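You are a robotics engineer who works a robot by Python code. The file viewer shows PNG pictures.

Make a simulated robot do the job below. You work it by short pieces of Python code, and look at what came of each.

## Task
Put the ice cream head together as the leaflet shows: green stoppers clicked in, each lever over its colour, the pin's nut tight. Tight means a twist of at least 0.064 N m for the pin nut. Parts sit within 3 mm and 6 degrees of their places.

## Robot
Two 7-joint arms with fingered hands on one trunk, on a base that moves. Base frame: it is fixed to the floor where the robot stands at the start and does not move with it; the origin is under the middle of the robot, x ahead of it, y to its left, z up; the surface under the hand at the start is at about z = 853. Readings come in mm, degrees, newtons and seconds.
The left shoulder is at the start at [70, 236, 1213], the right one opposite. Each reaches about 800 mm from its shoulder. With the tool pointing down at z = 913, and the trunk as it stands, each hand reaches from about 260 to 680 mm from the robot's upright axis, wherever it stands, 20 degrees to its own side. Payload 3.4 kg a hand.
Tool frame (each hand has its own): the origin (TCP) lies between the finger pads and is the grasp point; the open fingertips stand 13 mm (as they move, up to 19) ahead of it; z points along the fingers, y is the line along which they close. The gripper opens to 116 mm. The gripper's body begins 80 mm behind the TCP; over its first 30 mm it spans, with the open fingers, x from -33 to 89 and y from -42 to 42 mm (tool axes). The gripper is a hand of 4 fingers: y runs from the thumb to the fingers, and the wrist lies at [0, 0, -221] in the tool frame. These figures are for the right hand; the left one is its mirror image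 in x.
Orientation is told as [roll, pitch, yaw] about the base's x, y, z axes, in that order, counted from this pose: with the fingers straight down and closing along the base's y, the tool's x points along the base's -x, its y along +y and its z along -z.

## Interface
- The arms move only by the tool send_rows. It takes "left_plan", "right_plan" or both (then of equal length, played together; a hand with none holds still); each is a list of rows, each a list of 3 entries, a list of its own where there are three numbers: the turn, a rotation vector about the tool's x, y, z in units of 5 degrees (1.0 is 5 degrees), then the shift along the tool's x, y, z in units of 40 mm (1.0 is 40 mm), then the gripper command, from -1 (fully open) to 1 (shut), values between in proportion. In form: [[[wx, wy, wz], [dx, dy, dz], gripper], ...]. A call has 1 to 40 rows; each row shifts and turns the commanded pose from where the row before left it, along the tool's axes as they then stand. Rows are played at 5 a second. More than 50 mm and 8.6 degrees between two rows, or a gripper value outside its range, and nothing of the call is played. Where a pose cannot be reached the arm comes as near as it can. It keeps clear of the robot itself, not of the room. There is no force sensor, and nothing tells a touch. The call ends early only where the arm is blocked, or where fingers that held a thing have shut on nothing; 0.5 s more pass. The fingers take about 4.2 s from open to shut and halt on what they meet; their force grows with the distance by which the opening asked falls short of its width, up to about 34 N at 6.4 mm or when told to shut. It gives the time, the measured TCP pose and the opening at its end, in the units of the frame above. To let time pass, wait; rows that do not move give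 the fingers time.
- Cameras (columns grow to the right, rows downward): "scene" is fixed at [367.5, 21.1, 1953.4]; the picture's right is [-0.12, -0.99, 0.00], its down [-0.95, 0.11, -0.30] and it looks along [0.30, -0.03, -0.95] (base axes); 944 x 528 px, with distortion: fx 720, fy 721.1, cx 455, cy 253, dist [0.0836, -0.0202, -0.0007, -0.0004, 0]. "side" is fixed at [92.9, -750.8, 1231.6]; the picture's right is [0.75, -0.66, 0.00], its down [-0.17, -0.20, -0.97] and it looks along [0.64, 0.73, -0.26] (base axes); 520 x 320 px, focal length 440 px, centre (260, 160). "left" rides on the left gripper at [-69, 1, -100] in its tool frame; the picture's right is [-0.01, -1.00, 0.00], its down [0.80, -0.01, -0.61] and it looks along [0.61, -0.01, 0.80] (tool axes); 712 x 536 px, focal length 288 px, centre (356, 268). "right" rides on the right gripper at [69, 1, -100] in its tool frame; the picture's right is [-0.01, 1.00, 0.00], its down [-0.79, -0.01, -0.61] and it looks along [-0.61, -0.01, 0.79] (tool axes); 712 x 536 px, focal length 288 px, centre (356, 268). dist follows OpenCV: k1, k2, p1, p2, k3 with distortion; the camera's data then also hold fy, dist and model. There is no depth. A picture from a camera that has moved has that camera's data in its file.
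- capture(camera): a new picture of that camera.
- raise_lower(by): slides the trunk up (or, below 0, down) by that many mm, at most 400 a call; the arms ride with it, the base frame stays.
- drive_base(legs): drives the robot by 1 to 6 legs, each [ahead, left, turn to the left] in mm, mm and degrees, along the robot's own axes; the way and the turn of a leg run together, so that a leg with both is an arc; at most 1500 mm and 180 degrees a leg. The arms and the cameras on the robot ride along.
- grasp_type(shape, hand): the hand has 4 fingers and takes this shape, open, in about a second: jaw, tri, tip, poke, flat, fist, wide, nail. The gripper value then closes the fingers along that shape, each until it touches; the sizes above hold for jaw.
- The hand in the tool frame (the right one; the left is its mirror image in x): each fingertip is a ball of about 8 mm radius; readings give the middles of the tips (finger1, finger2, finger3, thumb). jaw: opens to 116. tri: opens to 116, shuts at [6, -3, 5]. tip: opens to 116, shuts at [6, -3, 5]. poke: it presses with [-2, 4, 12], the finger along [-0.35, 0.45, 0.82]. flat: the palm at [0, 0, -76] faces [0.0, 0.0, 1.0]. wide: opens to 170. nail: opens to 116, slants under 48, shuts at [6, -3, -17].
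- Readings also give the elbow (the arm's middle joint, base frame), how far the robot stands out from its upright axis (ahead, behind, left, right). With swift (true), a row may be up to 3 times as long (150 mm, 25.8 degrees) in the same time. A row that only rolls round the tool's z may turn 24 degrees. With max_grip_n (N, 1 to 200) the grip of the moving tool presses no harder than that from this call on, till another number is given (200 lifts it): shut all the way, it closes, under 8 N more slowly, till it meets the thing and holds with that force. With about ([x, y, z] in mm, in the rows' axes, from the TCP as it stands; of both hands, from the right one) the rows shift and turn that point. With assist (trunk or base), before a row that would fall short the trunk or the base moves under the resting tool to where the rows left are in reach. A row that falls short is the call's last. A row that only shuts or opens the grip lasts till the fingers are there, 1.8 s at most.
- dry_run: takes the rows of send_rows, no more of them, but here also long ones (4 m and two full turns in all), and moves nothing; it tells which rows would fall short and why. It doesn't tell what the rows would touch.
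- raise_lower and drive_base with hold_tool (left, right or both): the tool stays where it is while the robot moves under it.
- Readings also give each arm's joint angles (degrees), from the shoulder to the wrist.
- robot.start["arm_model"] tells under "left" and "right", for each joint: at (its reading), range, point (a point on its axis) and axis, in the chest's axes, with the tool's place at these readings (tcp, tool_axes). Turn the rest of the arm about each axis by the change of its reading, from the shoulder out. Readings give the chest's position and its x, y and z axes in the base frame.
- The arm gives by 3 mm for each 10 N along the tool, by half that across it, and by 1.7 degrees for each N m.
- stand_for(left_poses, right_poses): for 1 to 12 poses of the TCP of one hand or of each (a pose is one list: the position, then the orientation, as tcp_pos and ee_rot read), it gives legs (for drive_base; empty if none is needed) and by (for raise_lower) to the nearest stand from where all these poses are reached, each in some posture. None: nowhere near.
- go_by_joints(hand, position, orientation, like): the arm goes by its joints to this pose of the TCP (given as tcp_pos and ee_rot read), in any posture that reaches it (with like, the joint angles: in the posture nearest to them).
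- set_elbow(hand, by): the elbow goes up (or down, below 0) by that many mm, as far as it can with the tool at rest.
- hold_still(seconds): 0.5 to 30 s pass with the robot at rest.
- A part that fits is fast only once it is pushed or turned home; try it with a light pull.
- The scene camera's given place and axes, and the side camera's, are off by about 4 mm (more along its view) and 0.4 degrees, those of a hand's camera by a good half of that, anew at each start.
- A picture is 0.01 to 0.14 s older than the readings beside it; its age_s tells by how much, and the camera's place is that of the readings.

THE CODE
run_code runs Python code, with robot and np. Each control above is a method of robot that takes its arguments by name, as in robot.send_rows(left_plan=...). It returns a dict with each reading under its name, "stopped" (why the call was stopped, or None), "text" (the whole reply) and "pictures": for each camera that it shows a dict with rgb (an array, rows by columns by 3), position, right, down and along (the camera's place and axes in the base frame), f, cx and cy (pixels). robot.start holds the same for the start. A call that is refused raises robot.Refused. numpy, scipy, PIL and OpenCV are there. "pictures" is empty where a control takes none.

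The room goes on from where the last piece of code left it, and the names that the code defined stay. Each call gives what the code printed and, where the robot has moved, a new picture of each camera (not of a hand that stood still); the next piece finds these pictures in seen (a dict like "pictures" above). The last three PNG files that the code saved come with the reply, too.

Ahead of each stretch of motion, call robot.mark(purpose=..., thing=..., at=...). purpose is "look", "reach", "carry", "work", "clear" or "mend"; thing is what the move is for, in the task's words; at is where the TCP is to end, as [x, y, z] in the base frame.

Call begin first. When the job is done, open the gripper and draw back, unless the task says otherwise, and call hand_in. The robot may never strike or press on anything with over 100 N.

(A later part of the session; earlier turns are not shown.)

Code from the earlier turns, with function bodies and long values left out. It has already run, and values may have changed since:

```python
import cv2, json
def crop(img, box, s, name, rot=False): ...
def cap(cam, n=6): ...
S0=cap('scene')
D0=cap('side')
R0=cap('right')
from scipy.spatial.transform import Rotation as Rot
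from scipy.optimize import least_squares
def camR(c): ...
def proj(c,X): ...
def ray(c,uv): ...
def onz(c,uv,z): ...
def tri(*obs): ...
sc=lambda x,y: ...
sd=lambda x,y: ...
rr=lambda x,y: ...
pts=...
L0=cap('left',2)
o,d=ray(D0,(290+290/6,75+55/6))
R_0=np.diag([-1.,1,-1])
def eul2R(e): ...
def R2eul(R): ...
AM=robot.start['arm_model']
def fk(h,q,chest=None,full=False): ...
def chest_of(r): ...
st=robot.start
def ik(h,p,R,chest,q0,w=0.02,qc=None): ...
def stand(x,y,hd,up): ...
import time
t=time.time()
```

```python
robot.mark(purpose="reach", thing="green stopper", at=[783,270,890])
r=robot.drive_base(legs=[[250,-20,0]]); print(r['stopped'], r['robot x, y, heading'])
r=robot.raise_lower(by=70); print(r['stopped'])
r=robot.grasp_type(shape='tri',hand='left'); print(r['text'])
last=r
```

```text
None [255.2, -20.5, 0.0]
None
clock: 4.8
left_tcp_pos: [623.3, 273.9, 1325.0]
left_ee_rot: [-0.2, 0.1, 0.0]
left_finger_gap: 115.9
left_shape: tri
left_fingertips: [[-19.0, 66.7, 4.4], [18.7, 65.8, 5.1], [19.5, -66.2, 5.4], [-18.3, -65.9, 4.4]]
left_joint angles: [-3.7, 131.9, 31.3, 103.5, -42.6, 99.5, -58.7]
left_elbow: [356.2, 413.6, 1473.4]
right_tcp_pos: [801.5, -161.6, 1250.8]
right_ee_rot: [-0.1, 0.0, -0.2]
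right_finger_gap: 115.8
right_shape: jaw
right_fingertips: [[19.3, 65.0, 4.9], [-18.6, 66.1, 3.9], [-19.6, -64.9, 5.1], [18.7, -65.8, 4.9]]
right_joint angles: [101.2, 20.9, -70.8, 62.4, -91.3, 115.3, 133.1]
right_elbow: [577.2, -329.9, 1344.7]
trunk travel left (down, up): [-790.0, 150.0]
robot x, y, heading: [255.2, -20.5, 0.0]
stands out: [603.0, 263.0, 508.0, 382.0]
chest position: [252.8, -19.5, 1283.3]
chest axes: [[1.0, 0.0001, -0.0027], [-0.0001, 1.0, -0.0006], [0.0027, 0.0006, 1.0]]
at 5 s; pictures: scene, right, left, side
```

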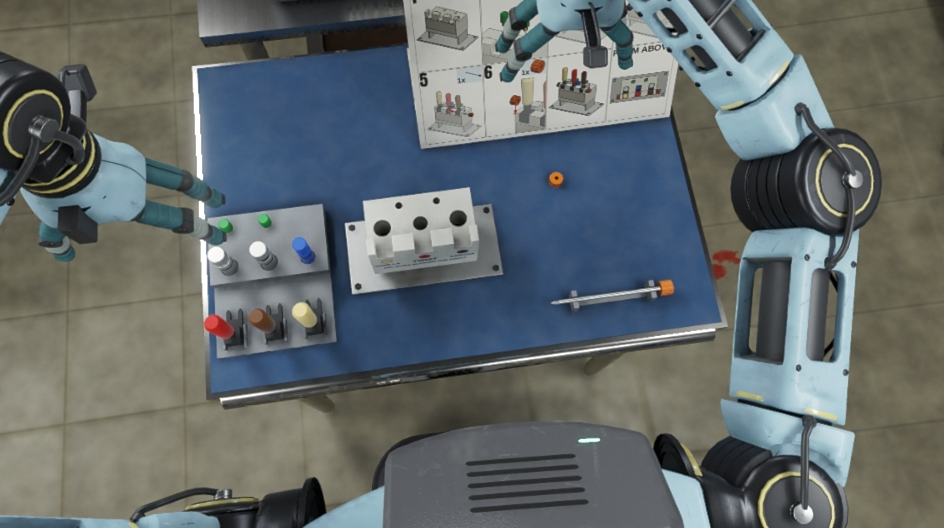

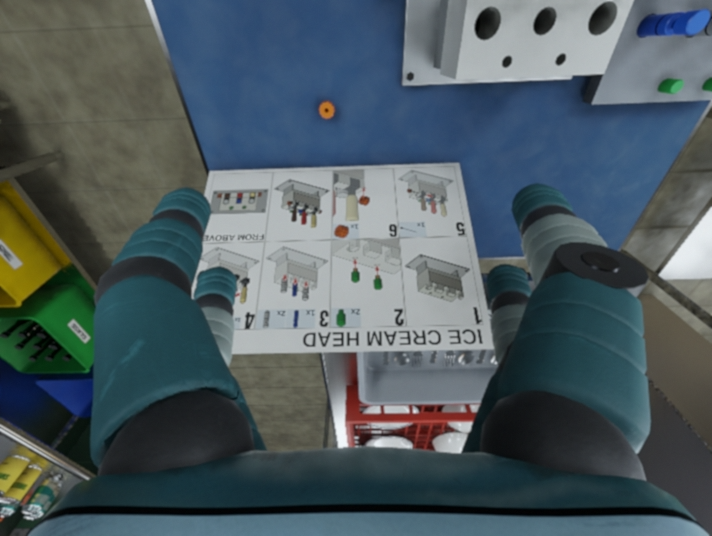

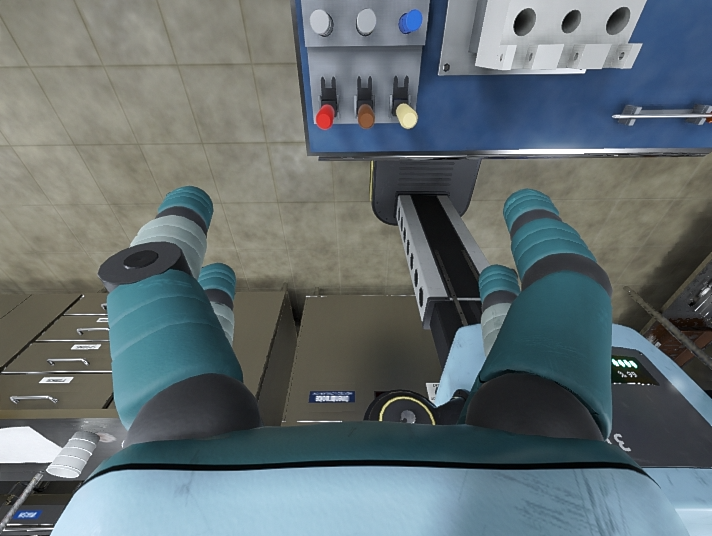

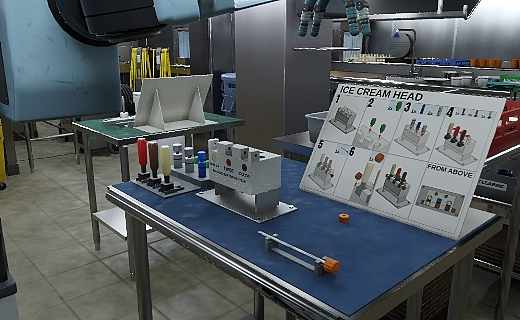

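```python
V={}
def snap(name,cams=('left','right'),n=4):
    for c in cams:
        q=cap(c, n if c!='right' else 2*n)
        if c in('left','right'):
            q['tcp']=np.array(last[c+'_tcp_pos']); q['R']=eul2R(last[c+'_ee_rot']); q['tips']=np.array(last[c+'_fingertips'])
            q['cmd']=(CMD[c][0].copy(),CMD[c][1].copy()); q['q']=last[c+'_joint angles']; q['chest']=chest_of(last)
        q['cam']=c
        V[{'left':'L','right':'R','scene':'S','side':'D'}[c]+name]=q
CMD={h:[np.array(last[h+'_tcp_pos'],float),eul2R(last[h+'_ee_rot'])] for h in('left','right')}
GR={'left':-1.,'right':-1.}
def g_of(mm): return float(np.clip(1-2*mm/116,-1,1))
def sample(h,wps,acc=14.,wmax=7.5,start=None):
    """wps: list of (pos, rot(euler or matrix or None), speed mm/row, blend mm). Returns poses per row and leg index."""
    p0,R0_=start if start is not None else CMD[h]
    Ps=[np.array(p0,float)];Rs=[R0_];vs=[];bs=[0]
    for w in wps:
        Ps.append(np.array(w[0],float)); R=w[1]
        Rs.append(Rs[-1] if R is None else (eul2R(R) if np.ndim(R)==1 else R)); vs.append(w[2] if len(w)>2 else 40); bs.append(w[3] if len(w)>3 else 0)
    n=len(wps); K=4.0
    rv=[Rot.from_matrix(Rs[i].T@Rs[i+1]).as_rotvec() for i in range(n)]
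    Ls=np.array([max(np.linalg.norm(Ps[i+1]-Ps[i]),K*np.degrees(np.linalg.norm(rv[i])),1e-3) for i in range(n)]); S=np.r_[0,np.cumsum(Ls)]
    bs=[0]+[min(bs[i],Ls[i-1]*.5,Ls[i]*.5) for i in range(1,n)]+[0]
    def lin(s):
        i=int(np.clip(np.searchsorted(S,s)-1,0,n-1)); u=(s-S[i])/Ls[i]
        return Ps[i]+(Ps[i+1]-Ps[i])*u, i, u
    def at(s):
        p,i,u=lin(s)
        for k in range(1,n):
            if bs[k]>0 and abs(s-S[k])<bs[k]:
                t=(s-S[k]+bs[k])/(2*bs[k]); p=(1-t)**2*lin(S[k]-bs[k])[0]+2*t*(1-t)*Ps[k]+t*t*lin(S[k]+bs[k])[0]
        return p,Rs[i]@Rot.from_rotvec(rv[i]*u).as_matrix(),i
    ss=np.linspace(0,S[-1],1500); ds=ss[1]
    idx=np.clip(np.searchsorted(S,ss)-1,0,n-1)
    vm=np.array([min(vs[i], wmax*Ls[i]/max(np.degrees(np.linalg.norm(rv[i])),1e-6)) for i in range(n)],float)
    v=vm[idx].copy(); v[0]=v[-1]=0
    for i in range(1,len(v)): v[i]=min(v[i],np.sqrt(v[i-1]**2+2*acc*ds))
    for i in range(len(v)-2,-1,-1): v[i]=min(v[i],np.sqrt(v[i+1]**2+2*acc*ds))
    T=np.r_[0,np.cumsum(2*ds/(v[1:]+v[:-1]))]; N=max(1,int(np.ceil(T[-1]-0.02)))
    return [at(s) for s in np.interp(np.arange(1,N+1)/N*T[-1],T,ss)]
def torows(h,poses,gs):
    p,R=CMD[h]; rows=[]
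    for (q,Q,*_),g in zip(poses,gs):
        rows.append([(np.degrees(Rot.from_matrix(R.T@Q).as_rotvec())/5).tolist(),(R.T@(q-p)/40).tolist(),float(g)]); p,R=q,Q
    return rows
LOG=[]
def report(r,hs):
    for h in hs:
        d=np.array(r[h+'_tcp_pos'])-CMD[h][0]; dr=np.degrees(Rot.from_matrix(eul2R(r[h+'_ee_rot'])@CMD[h][1].T).as_rotvec())
        print(h,'tcp',r[h+'_tcp_pos'],'rot',r[h+'_ee_rot'],'off',d,dr,'gap',r[h+'_finger_gap'],'\n   tips',r[h+'_fingertips'],'\n   q',r[h+'_joint angles'],'elbow',r[h+'_elbow'],'chest z',r['chest position'][2])
    if r['stopped']: print('STOPPED',r['stopped'],r['text'][:400])
def go(left=None,right=None,gl=None,gr=None,dry=False,pad=0,raw=False,**kw):
    """gl/gr: opening in mm (one value, or a list per leg)"""
    global last
    W={'left':left,'right':right};G={'left':gl,'right':gr};PS={};GS={}
    for h in W:
        if W[h] is None and G[h] is None: continue
        PS[h]=(W[h] if raw else sample(h,W[h])) if W[h] else [(CMD[h][0],CMD[h][1],0)]
    N=max(len(v) for v in PS.values())+pad; args={}
    for h in PS:
        PS[h]=PS[h]+[PS[h][-1]]*(N-len(PS[h]))
        GS[h]=[GR[h] if G[h] is None else g_of(G[h][x[2]] if isinstance(G[h],(list,tuple)) else G[h]) for x in PS[h]]
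        args[h+'_plan']=torows(h,PS[h],GS[h])
    if dry:
        print(N,'rows',robot.dry_run(**args)['text']); return
    r=robot.send_rows(**args,**kw); last=r
    for h in PS: CMD[h]=[PS[h][-1][0].copy(),PS[h][-1][1].copy()]; GR[h]=GS[h][-1]
    LOG.append(({h:(CMD[h][0].copy(),CMD[h][1].copy()) for h in CMD},{k:v for k,v in r.items() if k!='pictures'}))
    print(N,'rows, clock',r['clock']); report(r,PS); return r
snap('1',('left','right','scene','side'))
R0.update(tcp=np.array(st['right_tcp_pos']),R=eul2R(st['right_ee_rot']),cam='right'); V['R0']=R0
S0['cam']='scene';D0['cam']='side';V['S0']=S0;V['D0']=D0
def Rw(*ops):
    R=R_0
    for ax,a in ops: R=Rot.from_euler(ax,a,degrees=True).as_matrix()@R
    return R
Rwait=Rw(('z',90),('x',30)); print(Rwait)
go(left=[([775,272,1040],[0,0,0],40)],right=[([705,-150,1005],Rwait,40)],gl=45,dry=True)
crop(V['L1']['rgb'],(290,0,440,140),7,'a.png'); crop(V['L1']['rgb'],(430,0,712,140),5,'b.png'); crop(V['R1']['rgb'],(195,155,500,360),5,'c.png',True)
```

```text
[[-0.   -1.    0.  ]
 [-0.87  0.    0.5 ]
 [-0.5   0.   -0.87]]
15 rows every row is in reach
left fingertips at the last pose, as now bent (base frame): [[792.0, 338.0, 1034.0], [754.0, 338.0, 1034.0], [754.0, 206.0, 1034.0], [792.0, 206.0, 1034.0]]
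right fingertips at the last pose, as now bent (base frame): [[637.0, -164.0, 992.0], [637.0, -131.0, 1011.0], [769.0, -131.0, 1011.0], [769.0, -164.0, 991.0]]
at 5 s; pictures: scene, side, a.png, b.png, c.png
```

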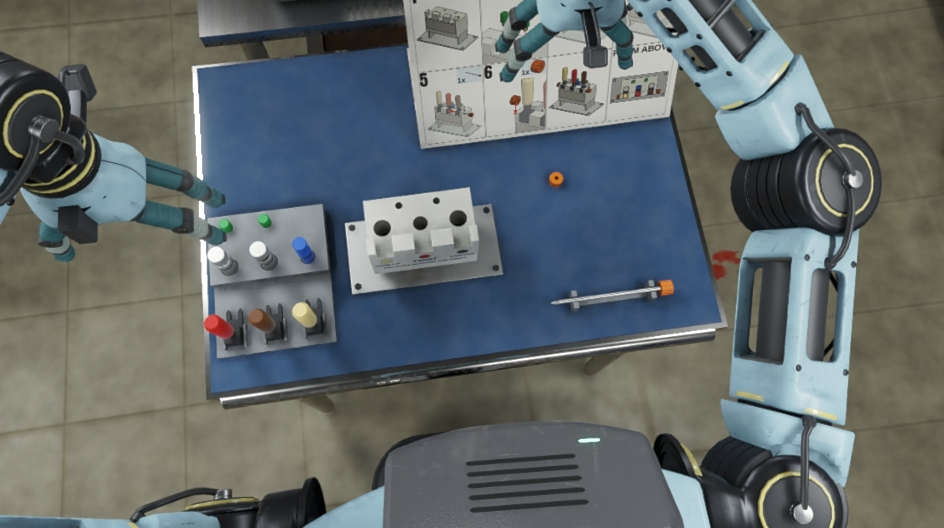

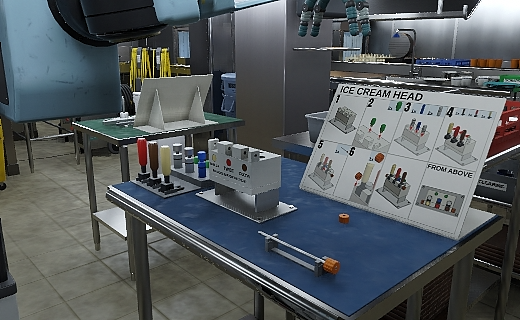

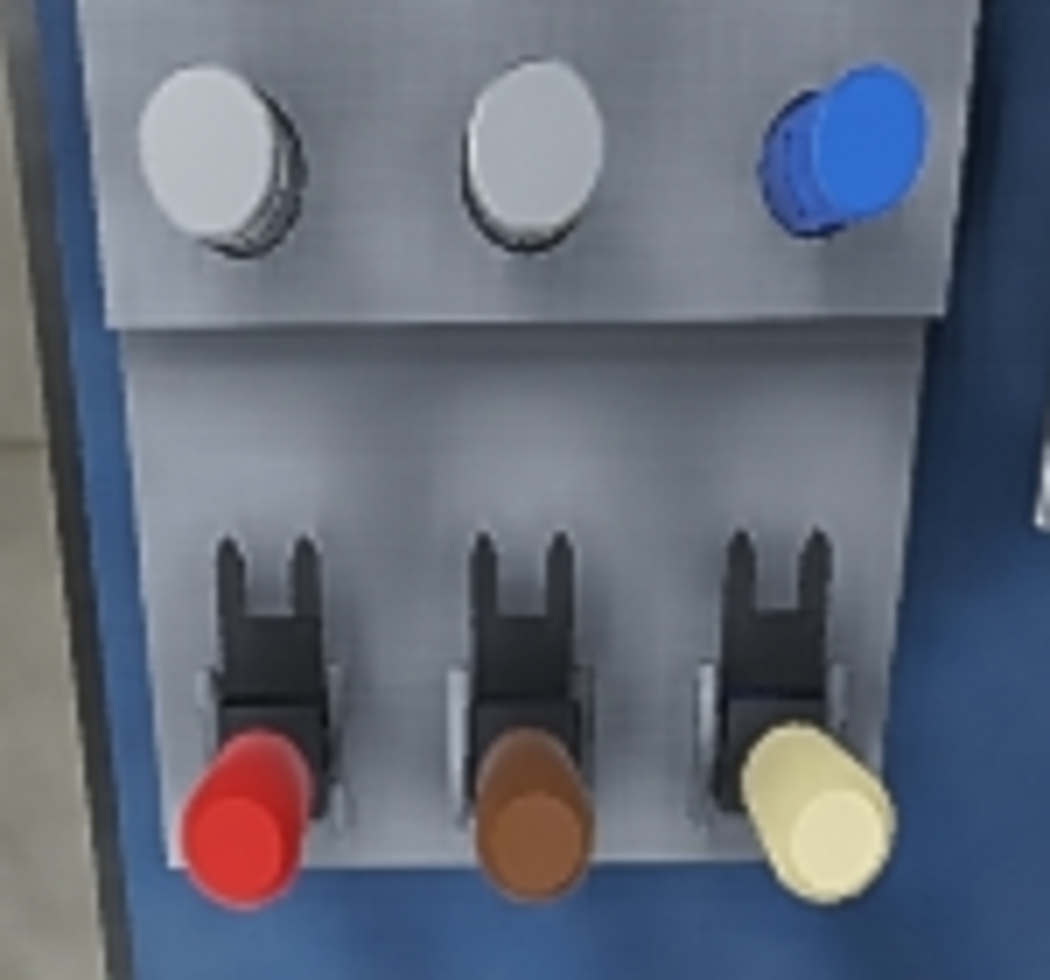

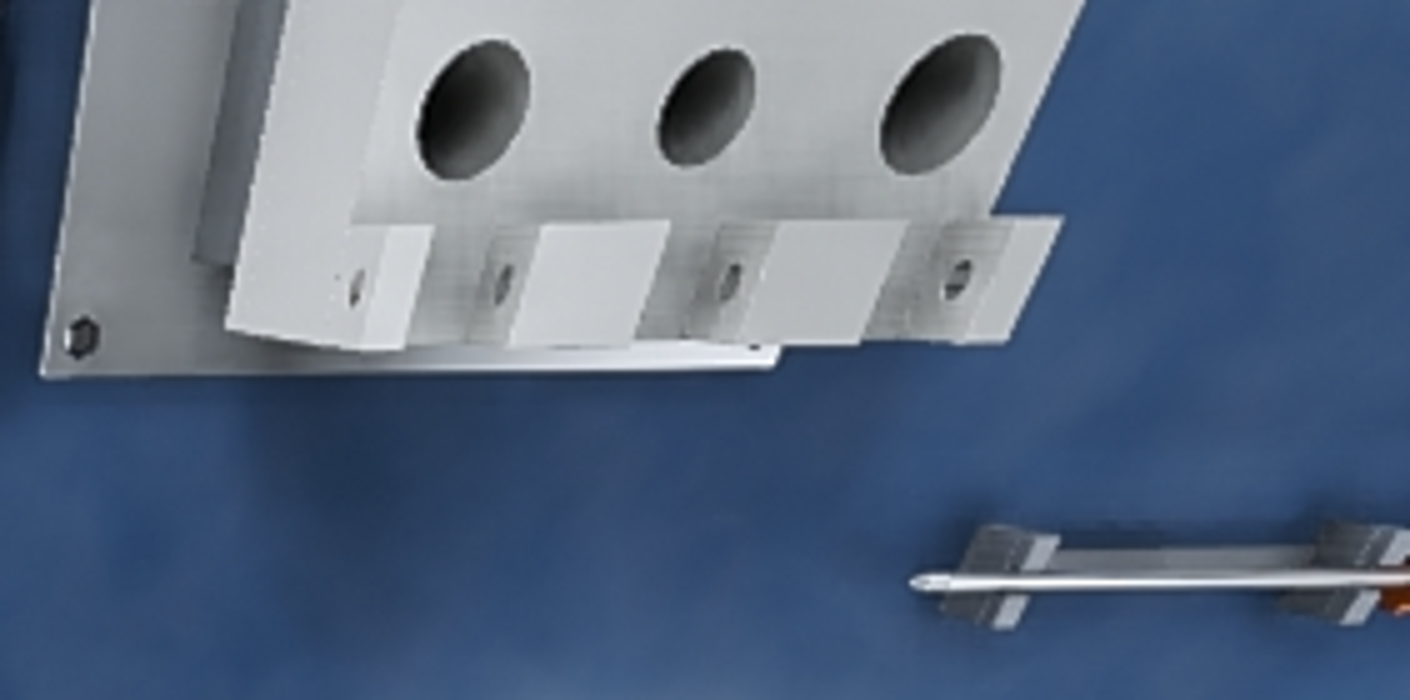

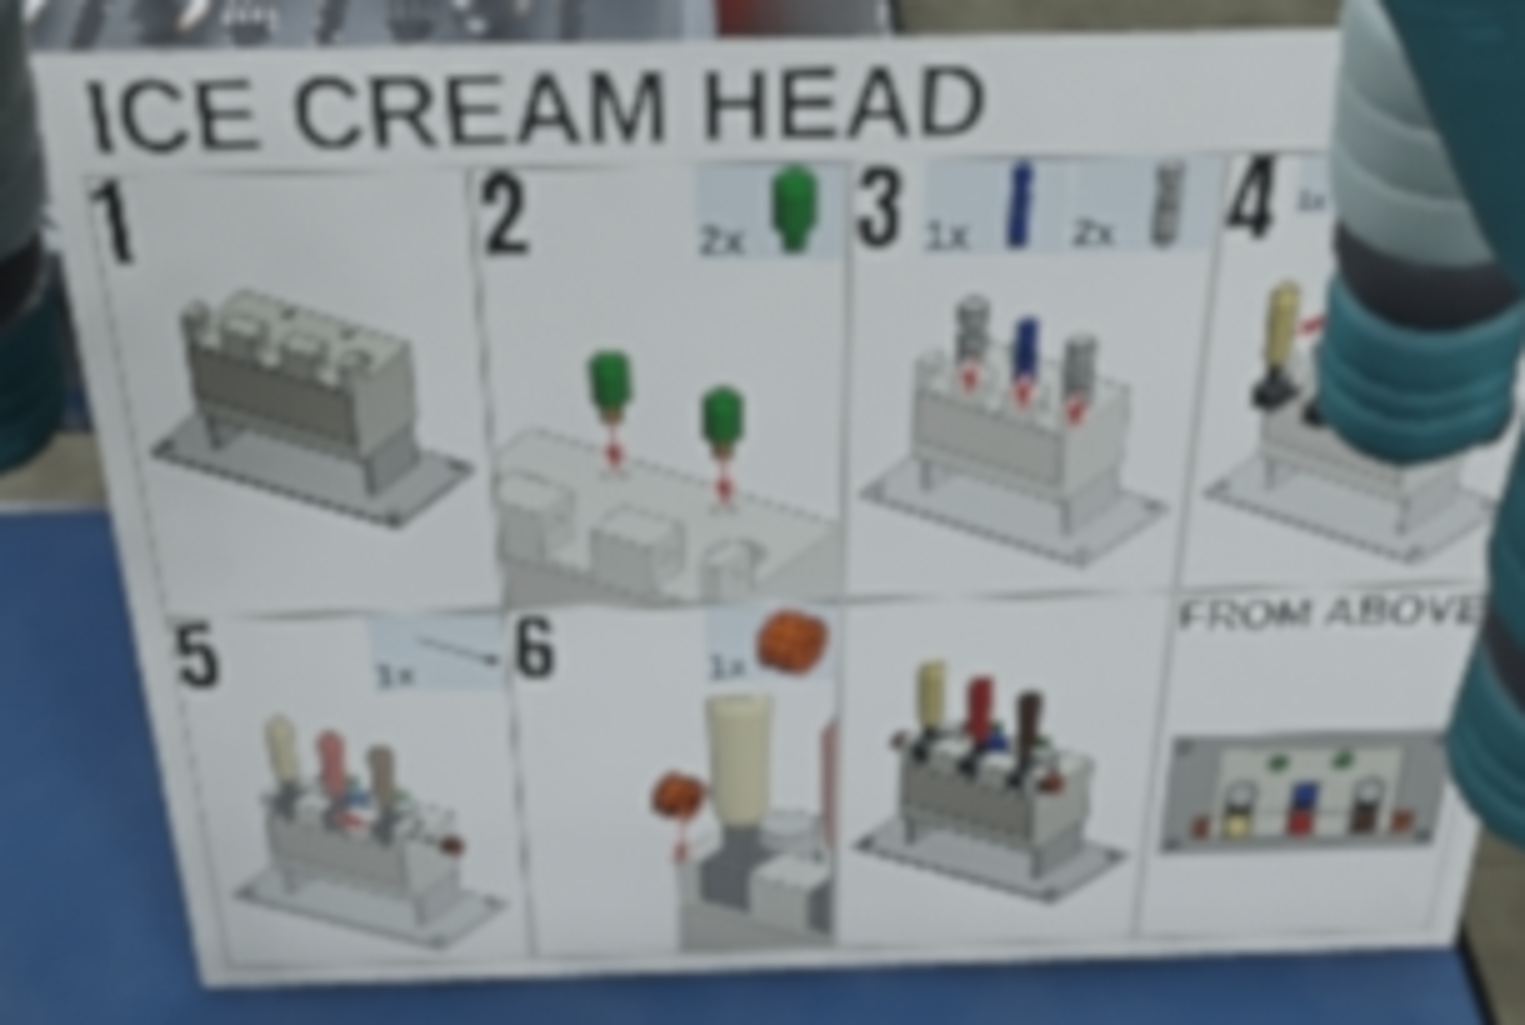

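```python
robot.mark(purpose="reach", thing="green stopper", at=[776,271,1090])
go(left=[([776,271,1090],[0,0,0],40)],right=[([705,-150,1005],Rwait,40)],gl=36)
snap('2',('left','right','scene','side'))
crop(V['L2']['rgb'],(250,0,712,260),3.3,'a.png'); crop(V['R2']['rgb'],(230,130,490,400),4,'b.png',True)
```

```text
15 rows, clock 9.1
left tcp [775.0, 269.8, 1089.5] rot [-0.1, 0.1, 0.0] off [-1.  -1.2 -0.5] [-0.1  0.1  0. ] gap 34.3 
   tips [[-19.7, 24.0, 4.9], [18.6, 24.8, 5.2], [18.5, -25.6, 5.0], [-18.8, -26.0, 4.7]] 
   q [-50.2, 139.8, 36.1, 87.8, -57.4, 68.9, -63.0] elbow [504.5, 380.3, 1404.4] chest z 1282.9
right tcp [703.3, -149.5, 1004.3] rot [0.2, -30.2, 89.7] off [-1.7  0.5 -0.7] [ 0.2   0.17 -0.2 ] gap 115.8 
   tips [[19.3, 65.0, 4.9], [-18.6, 66.1, 3.9], [-19.6, -64.9, 5.1], [18.7, -65.8, 4.9]] 
   q [63.9, 56.7, -74.0, 106.8, -83.7, 66.2, 43.6] elbow [476.3, -470.8, 1213.4] chest z 1282.9
at 9 s; pictures: scene, right, left, side, a.png, b.png
```

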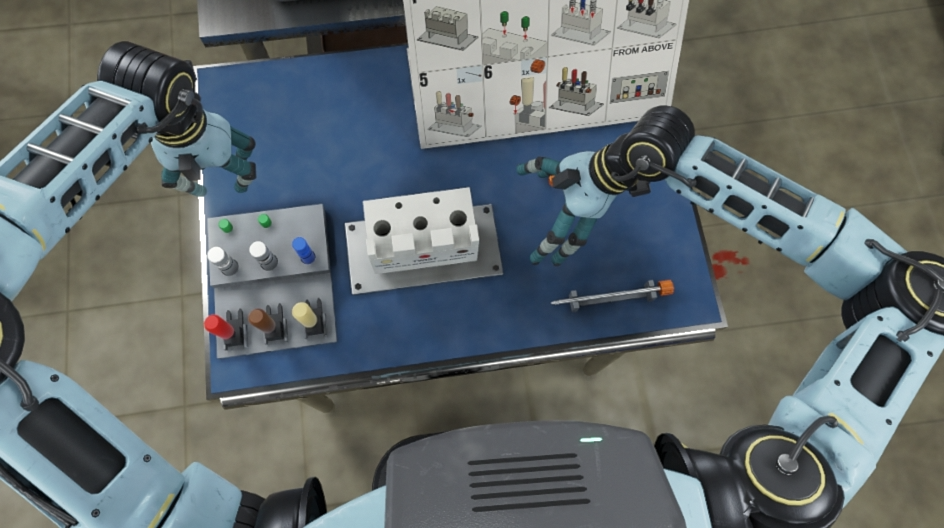

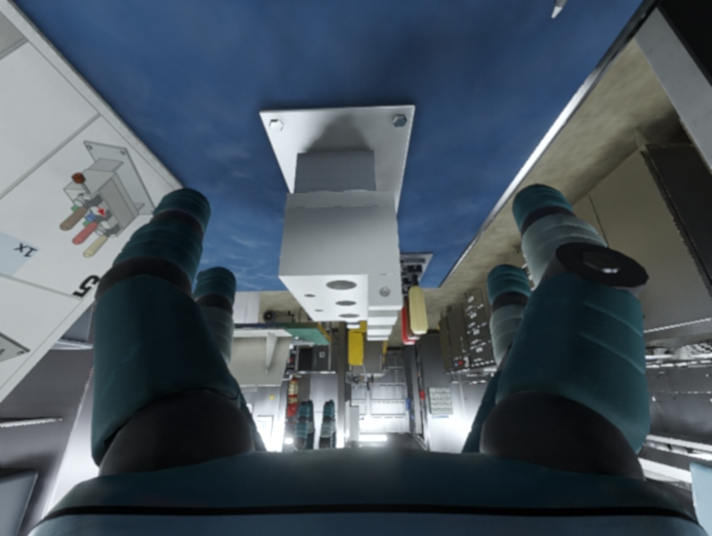

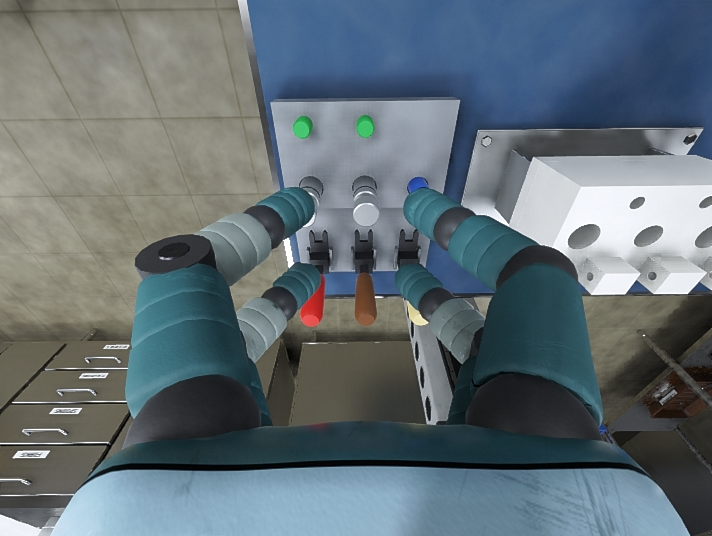

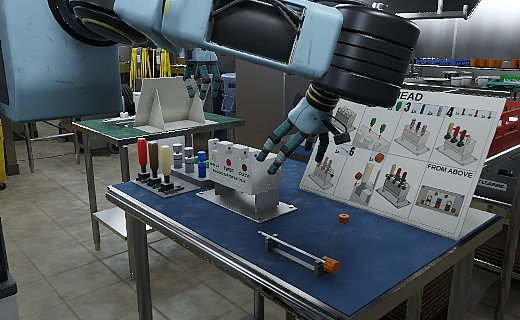

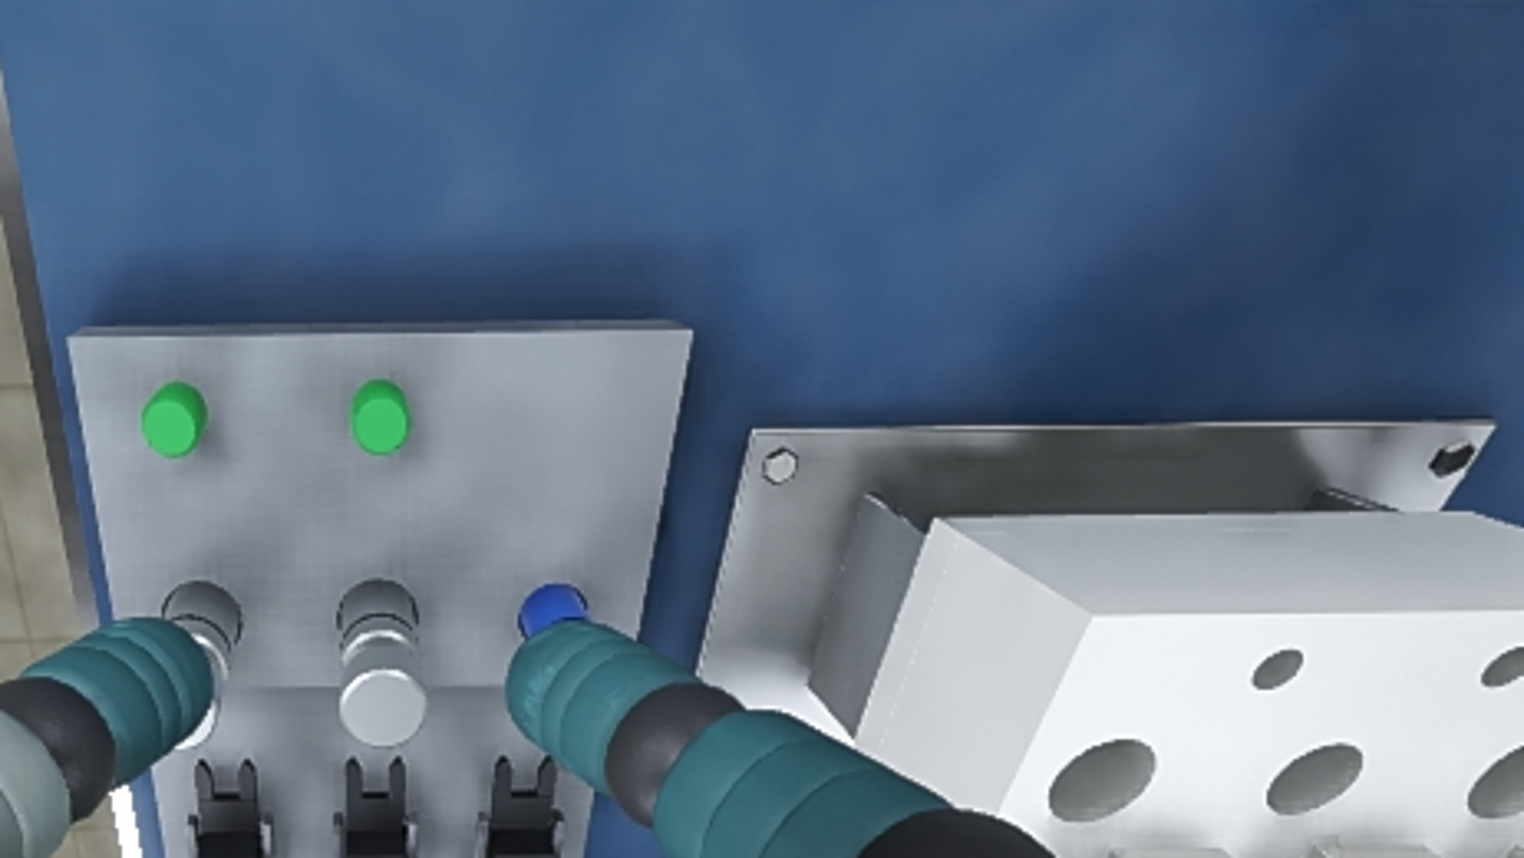

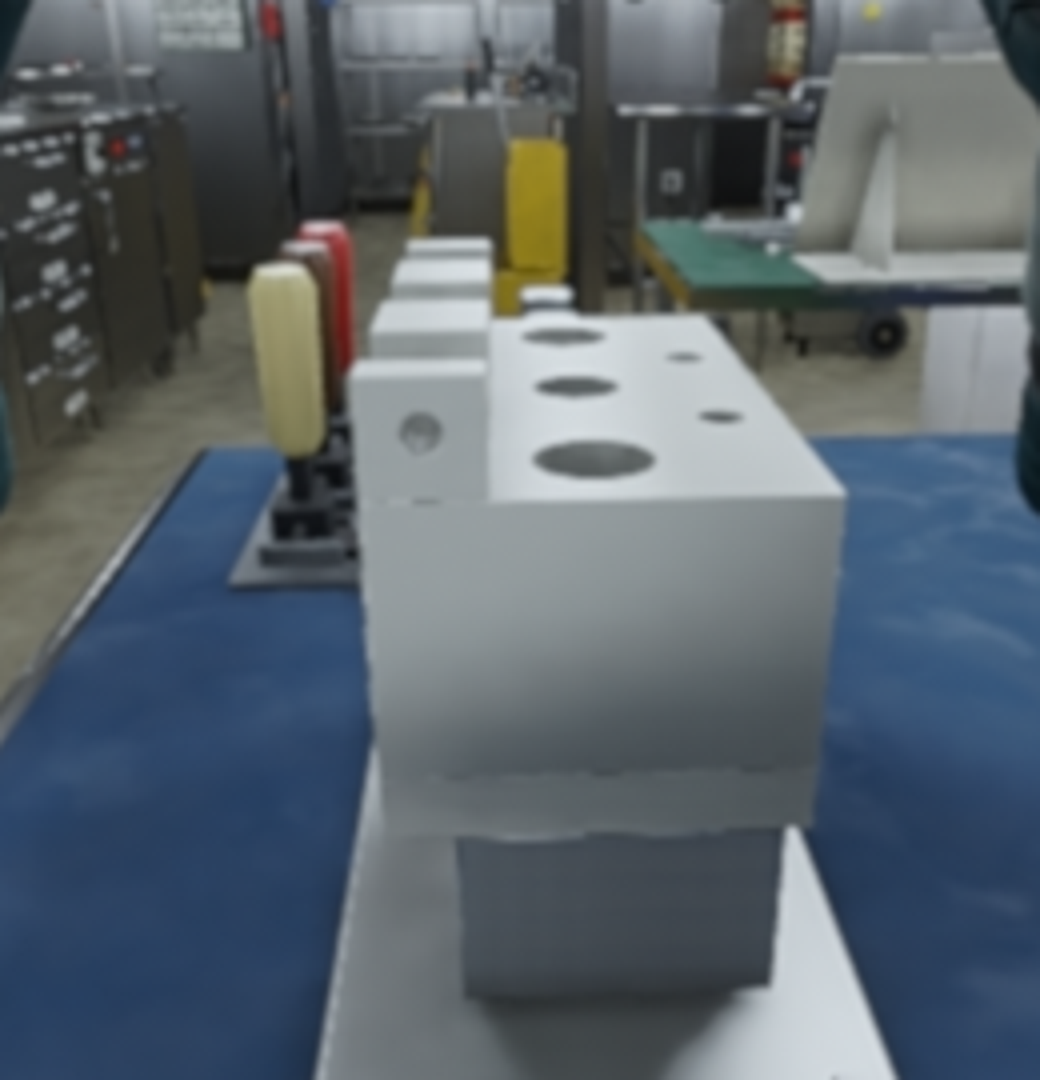

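```python
for k in ['L1','L2','R0','R1','R2']:
    c=V[k]; 
    print(k,c['position'],np.round(c['right'],4).tolist(),np.round(c['along'],4).tolist(),'in tool(read)',c['R'].T@(np.array(c['position'])-c['tcp']), 'in cmd', c['cmd'][1].T@(np.array(c['position'])-c['cmd'][0]) if 'cmd' in c else '')
    if 'q' in c:
        p,T=fk(c['cam'],c['q'],c['chest']); print('    in fk',T.T@(np.array(c['position'])-p), np.round(camR(c)@T,4).tolist())
print(st['pictures']['left']['position'],L0['position'],st['pictures']['right']['position'])
for i in range(3): print(robot.capture(camera='left')['pictures']['left']['position'])
crop(V['L2']['rgb'],(240,160,490,340),6,'a.png'); crop(V['D2']['rgb'],(160,30,240,110),10,'b.png'); crop(V['L2']['rgb'],(540,170,712,310),7,'c.png')
```

```text
L1 [ 692.8  273.8 1423.1] [0.0084, -1.0, 0.001] [-0.6081, -0.0059, -0.7938] in tool(read) [-69.33  -0.44 -98.22] in cmd [-69.33  -0.44 -98.22]
    in fk [-73.17   1.03 -98.24] [[-0.007, -1.0, 0.0004], [0.7937, -0.0058, -0.6084], [0.6083, -0.004, 0.7937]]
L2 [ 843.2  271.3 1188.5] [0.01, -1.0, 0.0006] [-0.6083, -0.0066, -0.7936] in tool(read) [-68.03   1.33 -99.12] in cmd [-67.2   0.3 -98.5]
    in fk [-71.91   1.72 -98.18] [[-0.0111, -0.9999, -0.0004], [0.7927, -0.0086, -0.6095], [0.6095, -0.0071, 0.7928]]
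R0 [ 482.4 -140.3 1279.5] [0.0113, 0.9999, 0.0009] [0.6081, -0.0062, -0.7938] in tool(read) [ 68.8    0.36 -98.5 ] in cmd 
R1 [ 732.3 -160.2 1348.7] [0.0094, 0.9999, -0.0021] [0.6065, -0.0073, -0.795] in tool(read) [ 69.2    0.99 -97.9 ] in cmd [ 69.2    0.99 -97.9 ]
    in fk [ 66.09   2.   -96.82] [[-0.0072, 1.0, 0.0015], [-0.796, -0.0048, -0.6054], [-0.6053, -0.0055, 0.796]]
R2 [ 702.5 -259.1 1055.4] [-0.9999, 0.0097, 0.0067] [0.0064, 0.9246, -0.3809] in tool(read) [ 69.02   0.57 -99.3 ] in cmd [ 69.28   2.5  -98.2 ]
    in fk [ 69.06  -2.38 -98.37] [[-0.0088, 1.0, -0.0005], [-0.7953, -0.0074, -0.6062], [-0.6061, -0.0049, 0.7954]]
[ 443.7  293.6 1353.7] [ 443.7  293.6 1353.7] [ 482.4 -140.3 1279.5]
[ 843.2  271.3 1188.5]
[ 843.2  271.3 1188.5]
[ 843.2  271.3 1188.5]
at 9 s; pictures: a.png, b.png, c.png
```

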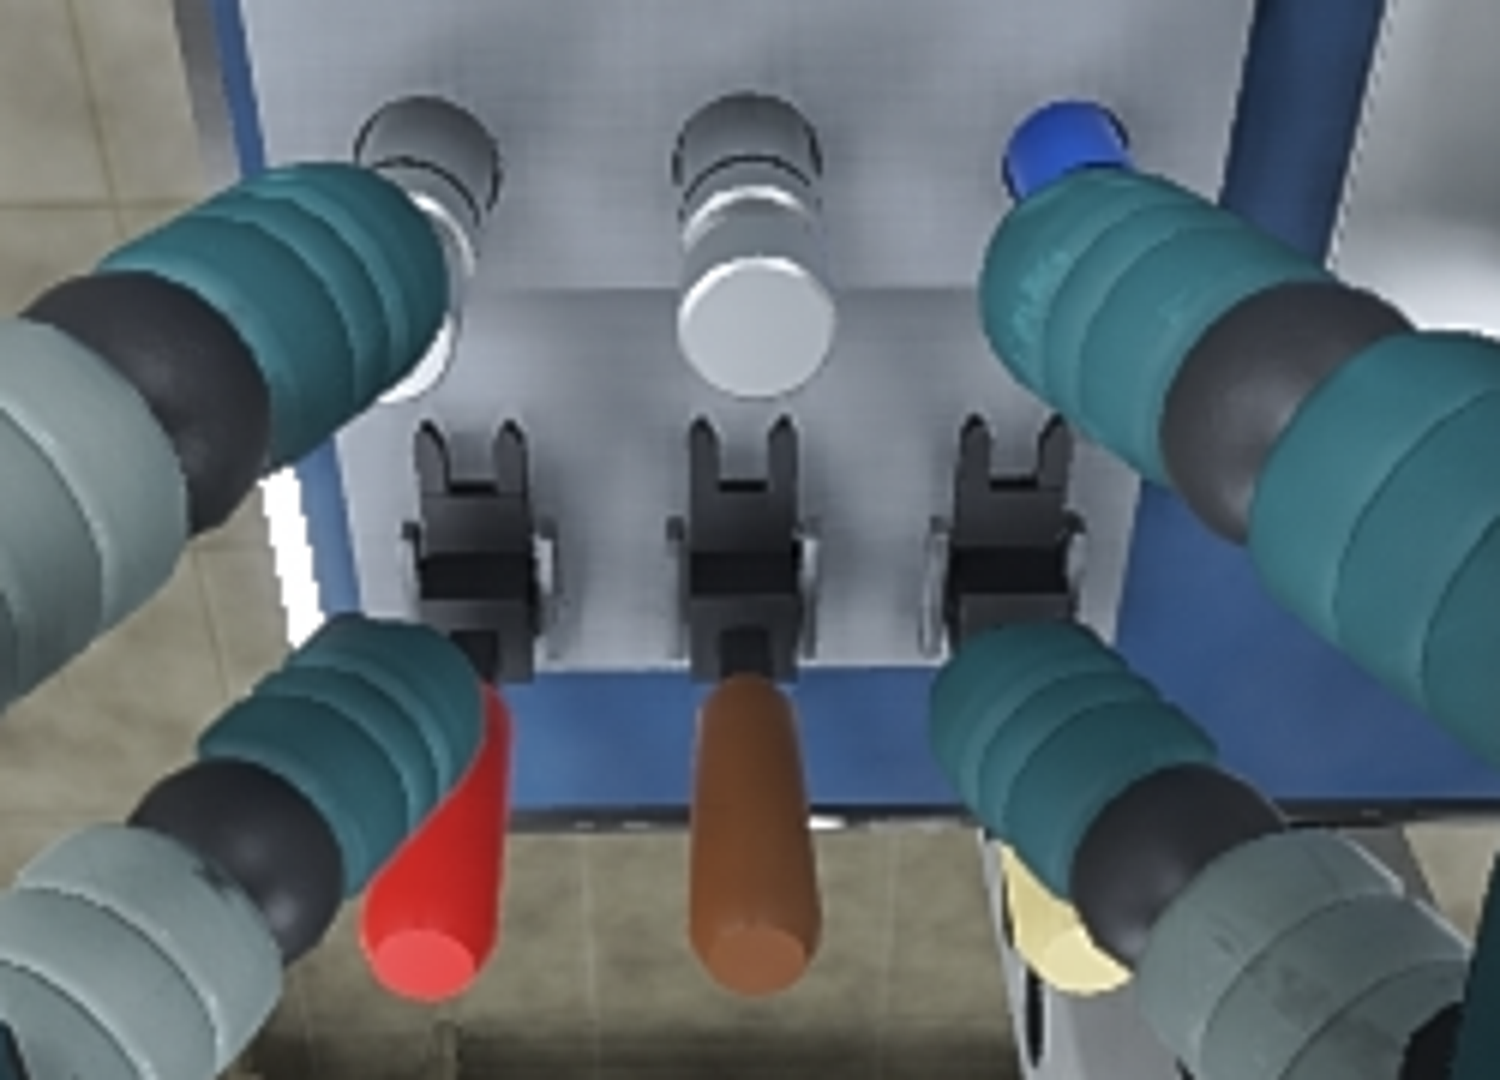

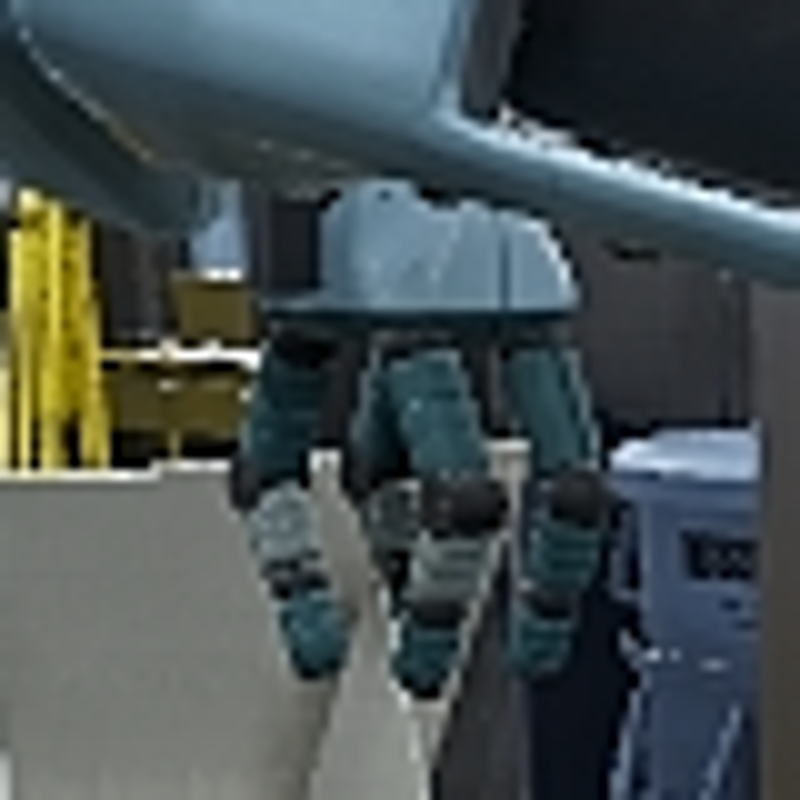

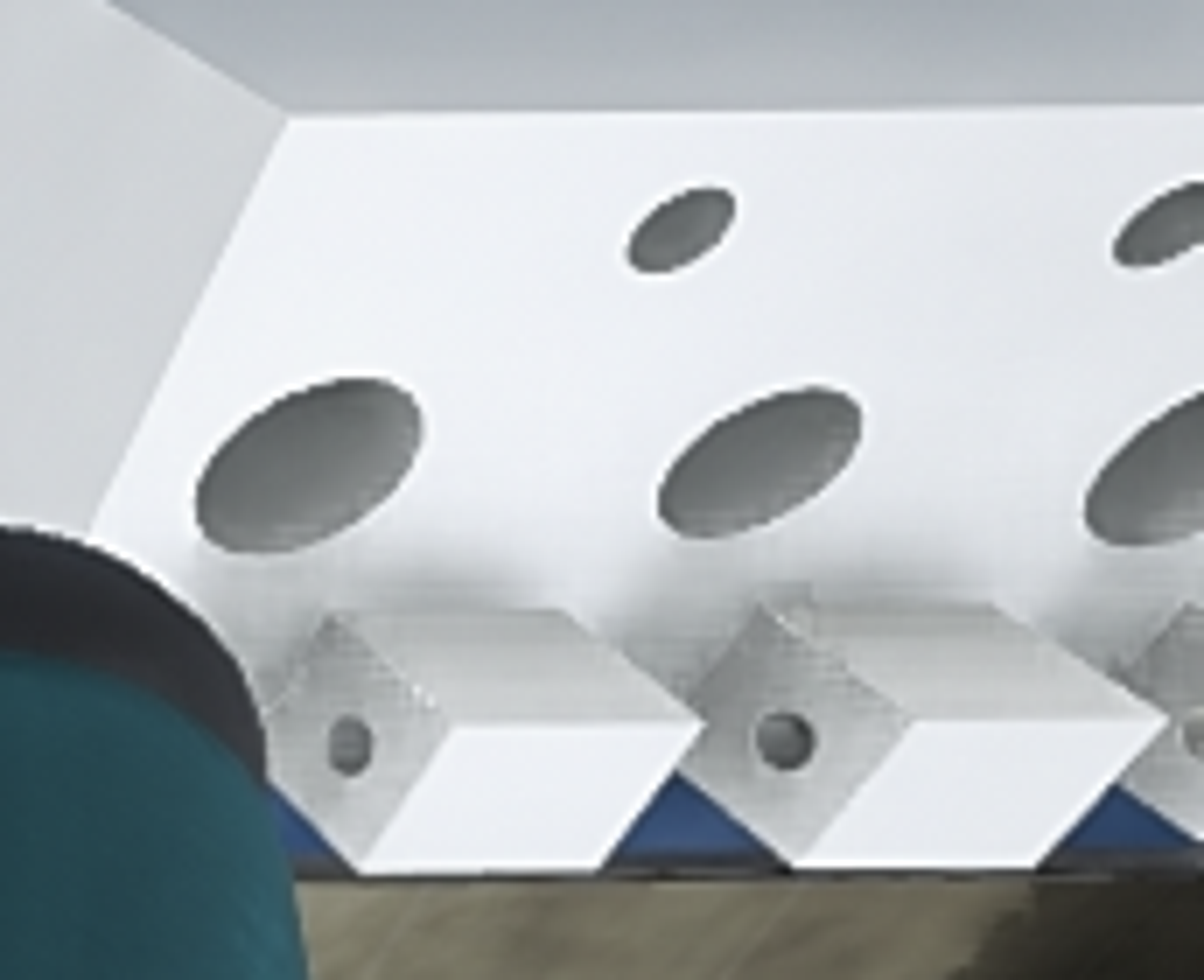

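```python
PAR=dict(hx=720.5,hy=28,hz=976,psi=1.2,xf=-44,xb=48,w=78,p=55,r1=12,r2=10.3,sx=32,r3=5,xl=-19,hl=24,sw=14,px=-32,pz=12,r4=3.7,zb=-70,pf=-58,pb=62,pw=120,pt=-120,
 tx=720,ty=268,tz=878,tpsi=1.2,tw=90,tb=84,tf=-30,tff=-135,tz2=-20,tp=60,gx=62,gh=21,gr=6.5,ph=66,pr=10.5,pr2=8.5,lx=-109,lh=99,lr=9)
for c in('scene','side','left','right'):
    for i in range(6): PAR[f'{c}{i}']=0.
def Rz(a):
    a=np.radians(a); return np.array([[np.cos(a),-np.sin(a),0],[np.sin(a),np.cos(a),0],[0,0,1]])
def Hw(X,P=None):
    P=P or PAR; return np.asarray(X,float)@Rz(P['psi']).T+[P['hx'],P['hy'],P['hz']]
def wH(X,P=None):
    P=P or PAR; return (np.asarray(X,float)-[P['hx'],P['hy'],P['hz']])@Rz(P['psi'])
def Tw(X,P=None):
    P=P or PAR; return np.asarray(X,float)@Rz(P['tpsi']).T+[P['tx'],P['ty'],P['tz']]
def wT(X,P=None):
    P=P or PAR; return (np.asarray(X,float)-[P['tx'],P['ty'],P['tz']])@Rz(P['tpsi'])
def C(k,P=None):
    P=P or PAR; c=V[k]
    if 'M' not in c: c['M']=camR(c)
    d=np.array([P[f"{c['cam']}{i}"]+P.get(f'{k}_{i}',0.) for i in range(6)])
    M=cv2.Rodrigues(np.radians(d[3:]))[0]@c['M']
    q={a:c[a] for a in('f','cx','cy','fy','dist','rgb') if a in c}
    q.update(position=np.array(c['position'])+c['M'].T@d[:3],right=M[0],down=M[1],along=M[2]); return q
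def PT(n,P):
    g=type('g',(),P)
    H={'plFR':[g.pf,-g.pw,g.pt],'plBR':[g.pb,-g.pw,g.pt],'plFL':[g.pf,g.pw,g.pt],'plBL':[g.pb,g.pw,g.pt],'tBR':[g.xb,-g.w,0],'tBL':[g.xb,g.w,0],
       'p1':[0,g.p,0],'p2':[0,0,0],'p3':[0,-g.p,0],'h1':[g.sx,g.p/2,0],'h2':[g.sx,-g.p/2,0],'pinR':[g.px,-g.w,g.pz],'pinL':[g.px,g.w,g.pz],
       'pin1':[g.px,g.p-g.sw,g.pz],'pin2':[g.px,-g.sw,g.pz],'pin3':[g.px,-g.p-g.sw,g.pz],'lBR':[g.xl,-g.w,g.hl],'lFR':[g.xf,-g.w,g.hl],
       'l2BR':[g.xl,g.sw,g.hl],'l3BR':[g.xl,-g.p+g.sw,g.hl],'l2FR':[g.xf,g.sw,g.hl],'l3FR':[g.xf,-g.p+g.sw,g.hl],'bFR':[g.xf,-g.w,g.zb],'bBR':[g.xb,-g.w,g.zb],'bFL':[g.xf,g.w,g.zb],'bBL':[g.xb,g.w,g.zb]}
    if n in H: return Hw(H[n],P)
    T={'TBL':[g.tb,g.tw,0],'TBR':[g.tb,-g.tw,0],'TFL':[g.tf,g.tw,0],'TFR':[g.tf,-g.tw,0],'TFFR':[g.tff,-g.tw,g.tz2],'TFFL':[g.tff,g.tw,g.tz2],
       'g1':[g.gx,g.tp,g.gh],'g2':[g.gx,0,g.gh],'w1':[0,g.tp,g.ph],'w2':[0,0,g.ph],'bl':[0,-g.tp,g.ph],'red':[g.lx,g.tp,g.lh],'brown':[g.lx,0,g.lh],'yel':[g.lx,-g.tp,g.lh]}
    return Tw(T[n],P)
l1a=lambda x,y:(290+x/7,y/7); l1b=lambda x,y:(430+x/5,y/5); l2=lambda x,y:(250+x/3.3,y/3.3); l2a=lambda x,y:(240+x/6,160+y/6); l2c=lambda x,y:(540+x/7,170+y/7); r2=lambda x,y:(490-x/4,400-y/4)
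OBS={'S0':{k:sc(*v) for k,v in dict(plFR=(1408,467),plBR=(1357,153),plFL=(731,558),plBL=(697,239),tBR=(1258,77),tBL=(778,140),yel=(495,632),brown=(298,660),red=(98,685),w1=(117,381),w2=(304,356),bl=(491,333),TFFR=(660,772),TFFL=(122,846),g1=(155,243),g2=(331,221),h1=(938,159),h2=(1108,137),p1=(865,261),p2=(1036,239),p3=(1207,217),TBR=(596,152),TBL=(80,216),TFL=(92,519),TFR=(623,449),bFR=(1291,408),bFL=(832,466)).items()},
'D0':{k:sd(*v) for k,v in dict(plFR=(1115,822),plBR=(1420,708),plFL=(608,590),tBR=(1287,285),yel=(360,212),brown=(262,180),red=(172,150),w1=(459,195),w2=(550,226),bl=(652,258),TFFR=(355,615),pinR=(1086,284),bFR=(1050,604),bBR=(1286,535)).items()},
'R0':{k:rr(*v) for k,v in dict(plFR=(1468,535),plBR=(1476,242),tBR=(1313,63),yel=(172,555),w1=(92,268),w2=(290,262),TFFR=(565,783),h2=(1142,102),bFR=(1328,437)).items()},
'R1':dict(p3=(488,23),p2=(545.5,21),p1=(603,18.5),h2=(507.3,61.7),h1=(560.7,59.7),g2=(675,86),plBR=(403,86),TBR=(592,104)),
'L1':{**{k:l1a(*v) for k,v in dict(w1=(207,152),w2=(537,147),bl=(870,142),red=(237,845),brown=(535,843),yel=(836,838),TFL=(107,328),TFR=(944,315),TFFL=(168,865)).items()},**{k:l1b(*v) for k,v in dict(p1=(473,110),p2=(707,107),p3=(940,103),pinL=(356,288),pin1=(503,285),pin2=(730,282),pin3=(958,279),lBR=(1064,215),lFR=(1007,342),l2BR=(668,220),l3BR=(911,218),l2FR=(636,343),l3FR=(860,343),plFL=(41,377),bFL=(226,327)).items()}},
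'L2':{**{k:l2(*v) for k,v in dict(TBL=(69,338),TBR=(692,330),g1=(171,429),g2=(381,426),plBL=(752,429),plBR=(1496,422),bBL=(933,518),bBR=(1474,512)).items()},**{k:l2a(*v) for k,v in dict(w2=(756,329),brown=(756,962),red=(423,965)).items()},**{k:l2c(*v) for k,v in dict(tBL=(290,118),h1=(682,230),p1=(309,465),p2=(760,462),pin1=(350,745),pin2=(785,741),l2BR=(703,722),l3BR=(1168,718),l2FR=(600,872),l3FR=(1035,870)).items()}},
'R2':{**{k:r2(*v) for k,v in dict(p3=(594,459),p2=(576,386),p1=(563,337),h2=(721,416),h1=(684,357),tBR=(845,492),tBL=(704,316),pinR=(420,432),lFR=(348,377),lBR=(486,375),bBR=(813,826),bFR=(382,836),TFFR=(229,582)).items()},'plBR':(259.5,111),'plFR':(415,105)}}
def prior(n):
    if n[:-1] in('scene','side'): return 6. if int(n[-1])<3 else .4
    if n[:-1] in('left','right'): return 2. if int(n[-1])<3 else .25
    if n[-2:-1]=='_' and n[:-2] in V: return VS[0] if int(n[-1])<3 else VS[1]
    return None
VS=[0.3,0.05]
names=list(PAR); x0=np.array([PAR[n] for n in names],float); sg=np.array([prior(n) or 50 for n in names])
def f(x):
    P=dict(zip(names,x)); o=[]
    for k,ob in OBS.items(): o.append((proj(C(k,P),[PT(n,P) for n in ob])-np.array(list(ob.values()))).ravel()/.35)
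    return np.r_[np.concatenate(o),(x-x0)/sg]
s=least_squares(f,x0,loss='soft_l1'); PAR.update(zip(names,s.x))
print({k:round(v,2) for k,v in PAR.items()})
for k,ob in OBS.items():
    e=proj(C(k),[PT(n,PAR) for n in ob])-np.array(list(ob.values())); print(k,np.sqrt((e**2).mean()).round(2),{n:x.round(1).tolist() for n,x in zip(ob,e) if np.abs(x).max()>.7})
```

```text
{'hx': np.float64(717.04), 'hy': np.float64(20.63), 'hz': np.float64(978.13), 'psi': np.float64(1.27), 'xf': np.float64(-44.9), 'xb': np.float64(44.61), 'w': np.float64(77.69), 'p': np.float64(54.72), 'r1': np.float64(12.0), 'r2': np.float64(10.3), 'sx': np.float64(31.0), 'r3': np.float64(5.0), 'xl': np.float64(-21.09), 'hl': np.float64(23.85), 'sw': np.float64(12.4), 'px': np.float64(-32.91), 'pz': np.float64(13.53), 'r4': np.float64(3.7), 'zb': np.float64(-73.92), 'pf': np.float64(-59.51), 'pb': np.float64(58.89), 'pw': np.float64(118.78), 'pt': np.float64(-120.37), 'tx': np.float64(716.62), 'ty': np.float64(259.83), 'tz': np.float64(876.37), 'tpsi': np.float64(1.23), 'tw': np.float64(89.41), 'tb': np.float64(84.29), 'tf': np.float64(-25.14), 'tff': np.float64(-134.02), 'tz2': np.float64(-17.68), 'tp': np.float64(59.71), 'gx': np.float64(63.89), 'gh': np.float64(17.31), 'gr': np.float64(6.5), 'ph': np.float64(67.59), 'pr': np.float64(10.5), 'pr2': np.float64(8.5), 'lx': np.float64(-107.93), 'lh': np.float64(100.85), 'lr': np.float64(9.0), 'scene0': np.float64(4.95), 'scene1': np.float64(-6.26), 'scene2': np.float64(1.99), 'scene3': np.float64(0.43), 'scene4': np.float64(-0.27), 'scene5': np.float64(-0.03), 'side0': np.float64(0.4), 'side1': np.float64(-1.05), 'side2': np.float64(-0.16), 'side3': np.float64(0.17), 'side4': np.float64(0.09), 'side5': np.float64(0.1), 'left0': np.float64(0.16), 'left1': np.float64(0.18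), 'left2': np.float64(0.3), 'left3': np.float64(0.27), 'left4': np.float64(-0.08), 'left5': np.float64(0.08), 'right0': np.float64(-2.04), 'right1': np.float64(0.94), 'right2': np.float64(5.2), 'right3': np.float64(-0.12), 'right4': np.float64(0.09), 'right5': np.float64(-0.16)}
S0 0.21 {}
D0 0.22 {}
R0 0.34 {}
R1 0.43 {'p3': [0.2, 0.8], 'g2': [1.1, -0.1]}
L1 0.3 {'l2BR': [0.9, 0.2], 'l2FR': [-1.3, 0.6]}
L2 0.36 {'plBR': [0.9, -0.5], 'bBL': [0.9, -0.2], 'l2FR': [-0.8, -0.1]}
R2 0.23 {}
at 9 s; pictures: none, as the robot has not moved
```

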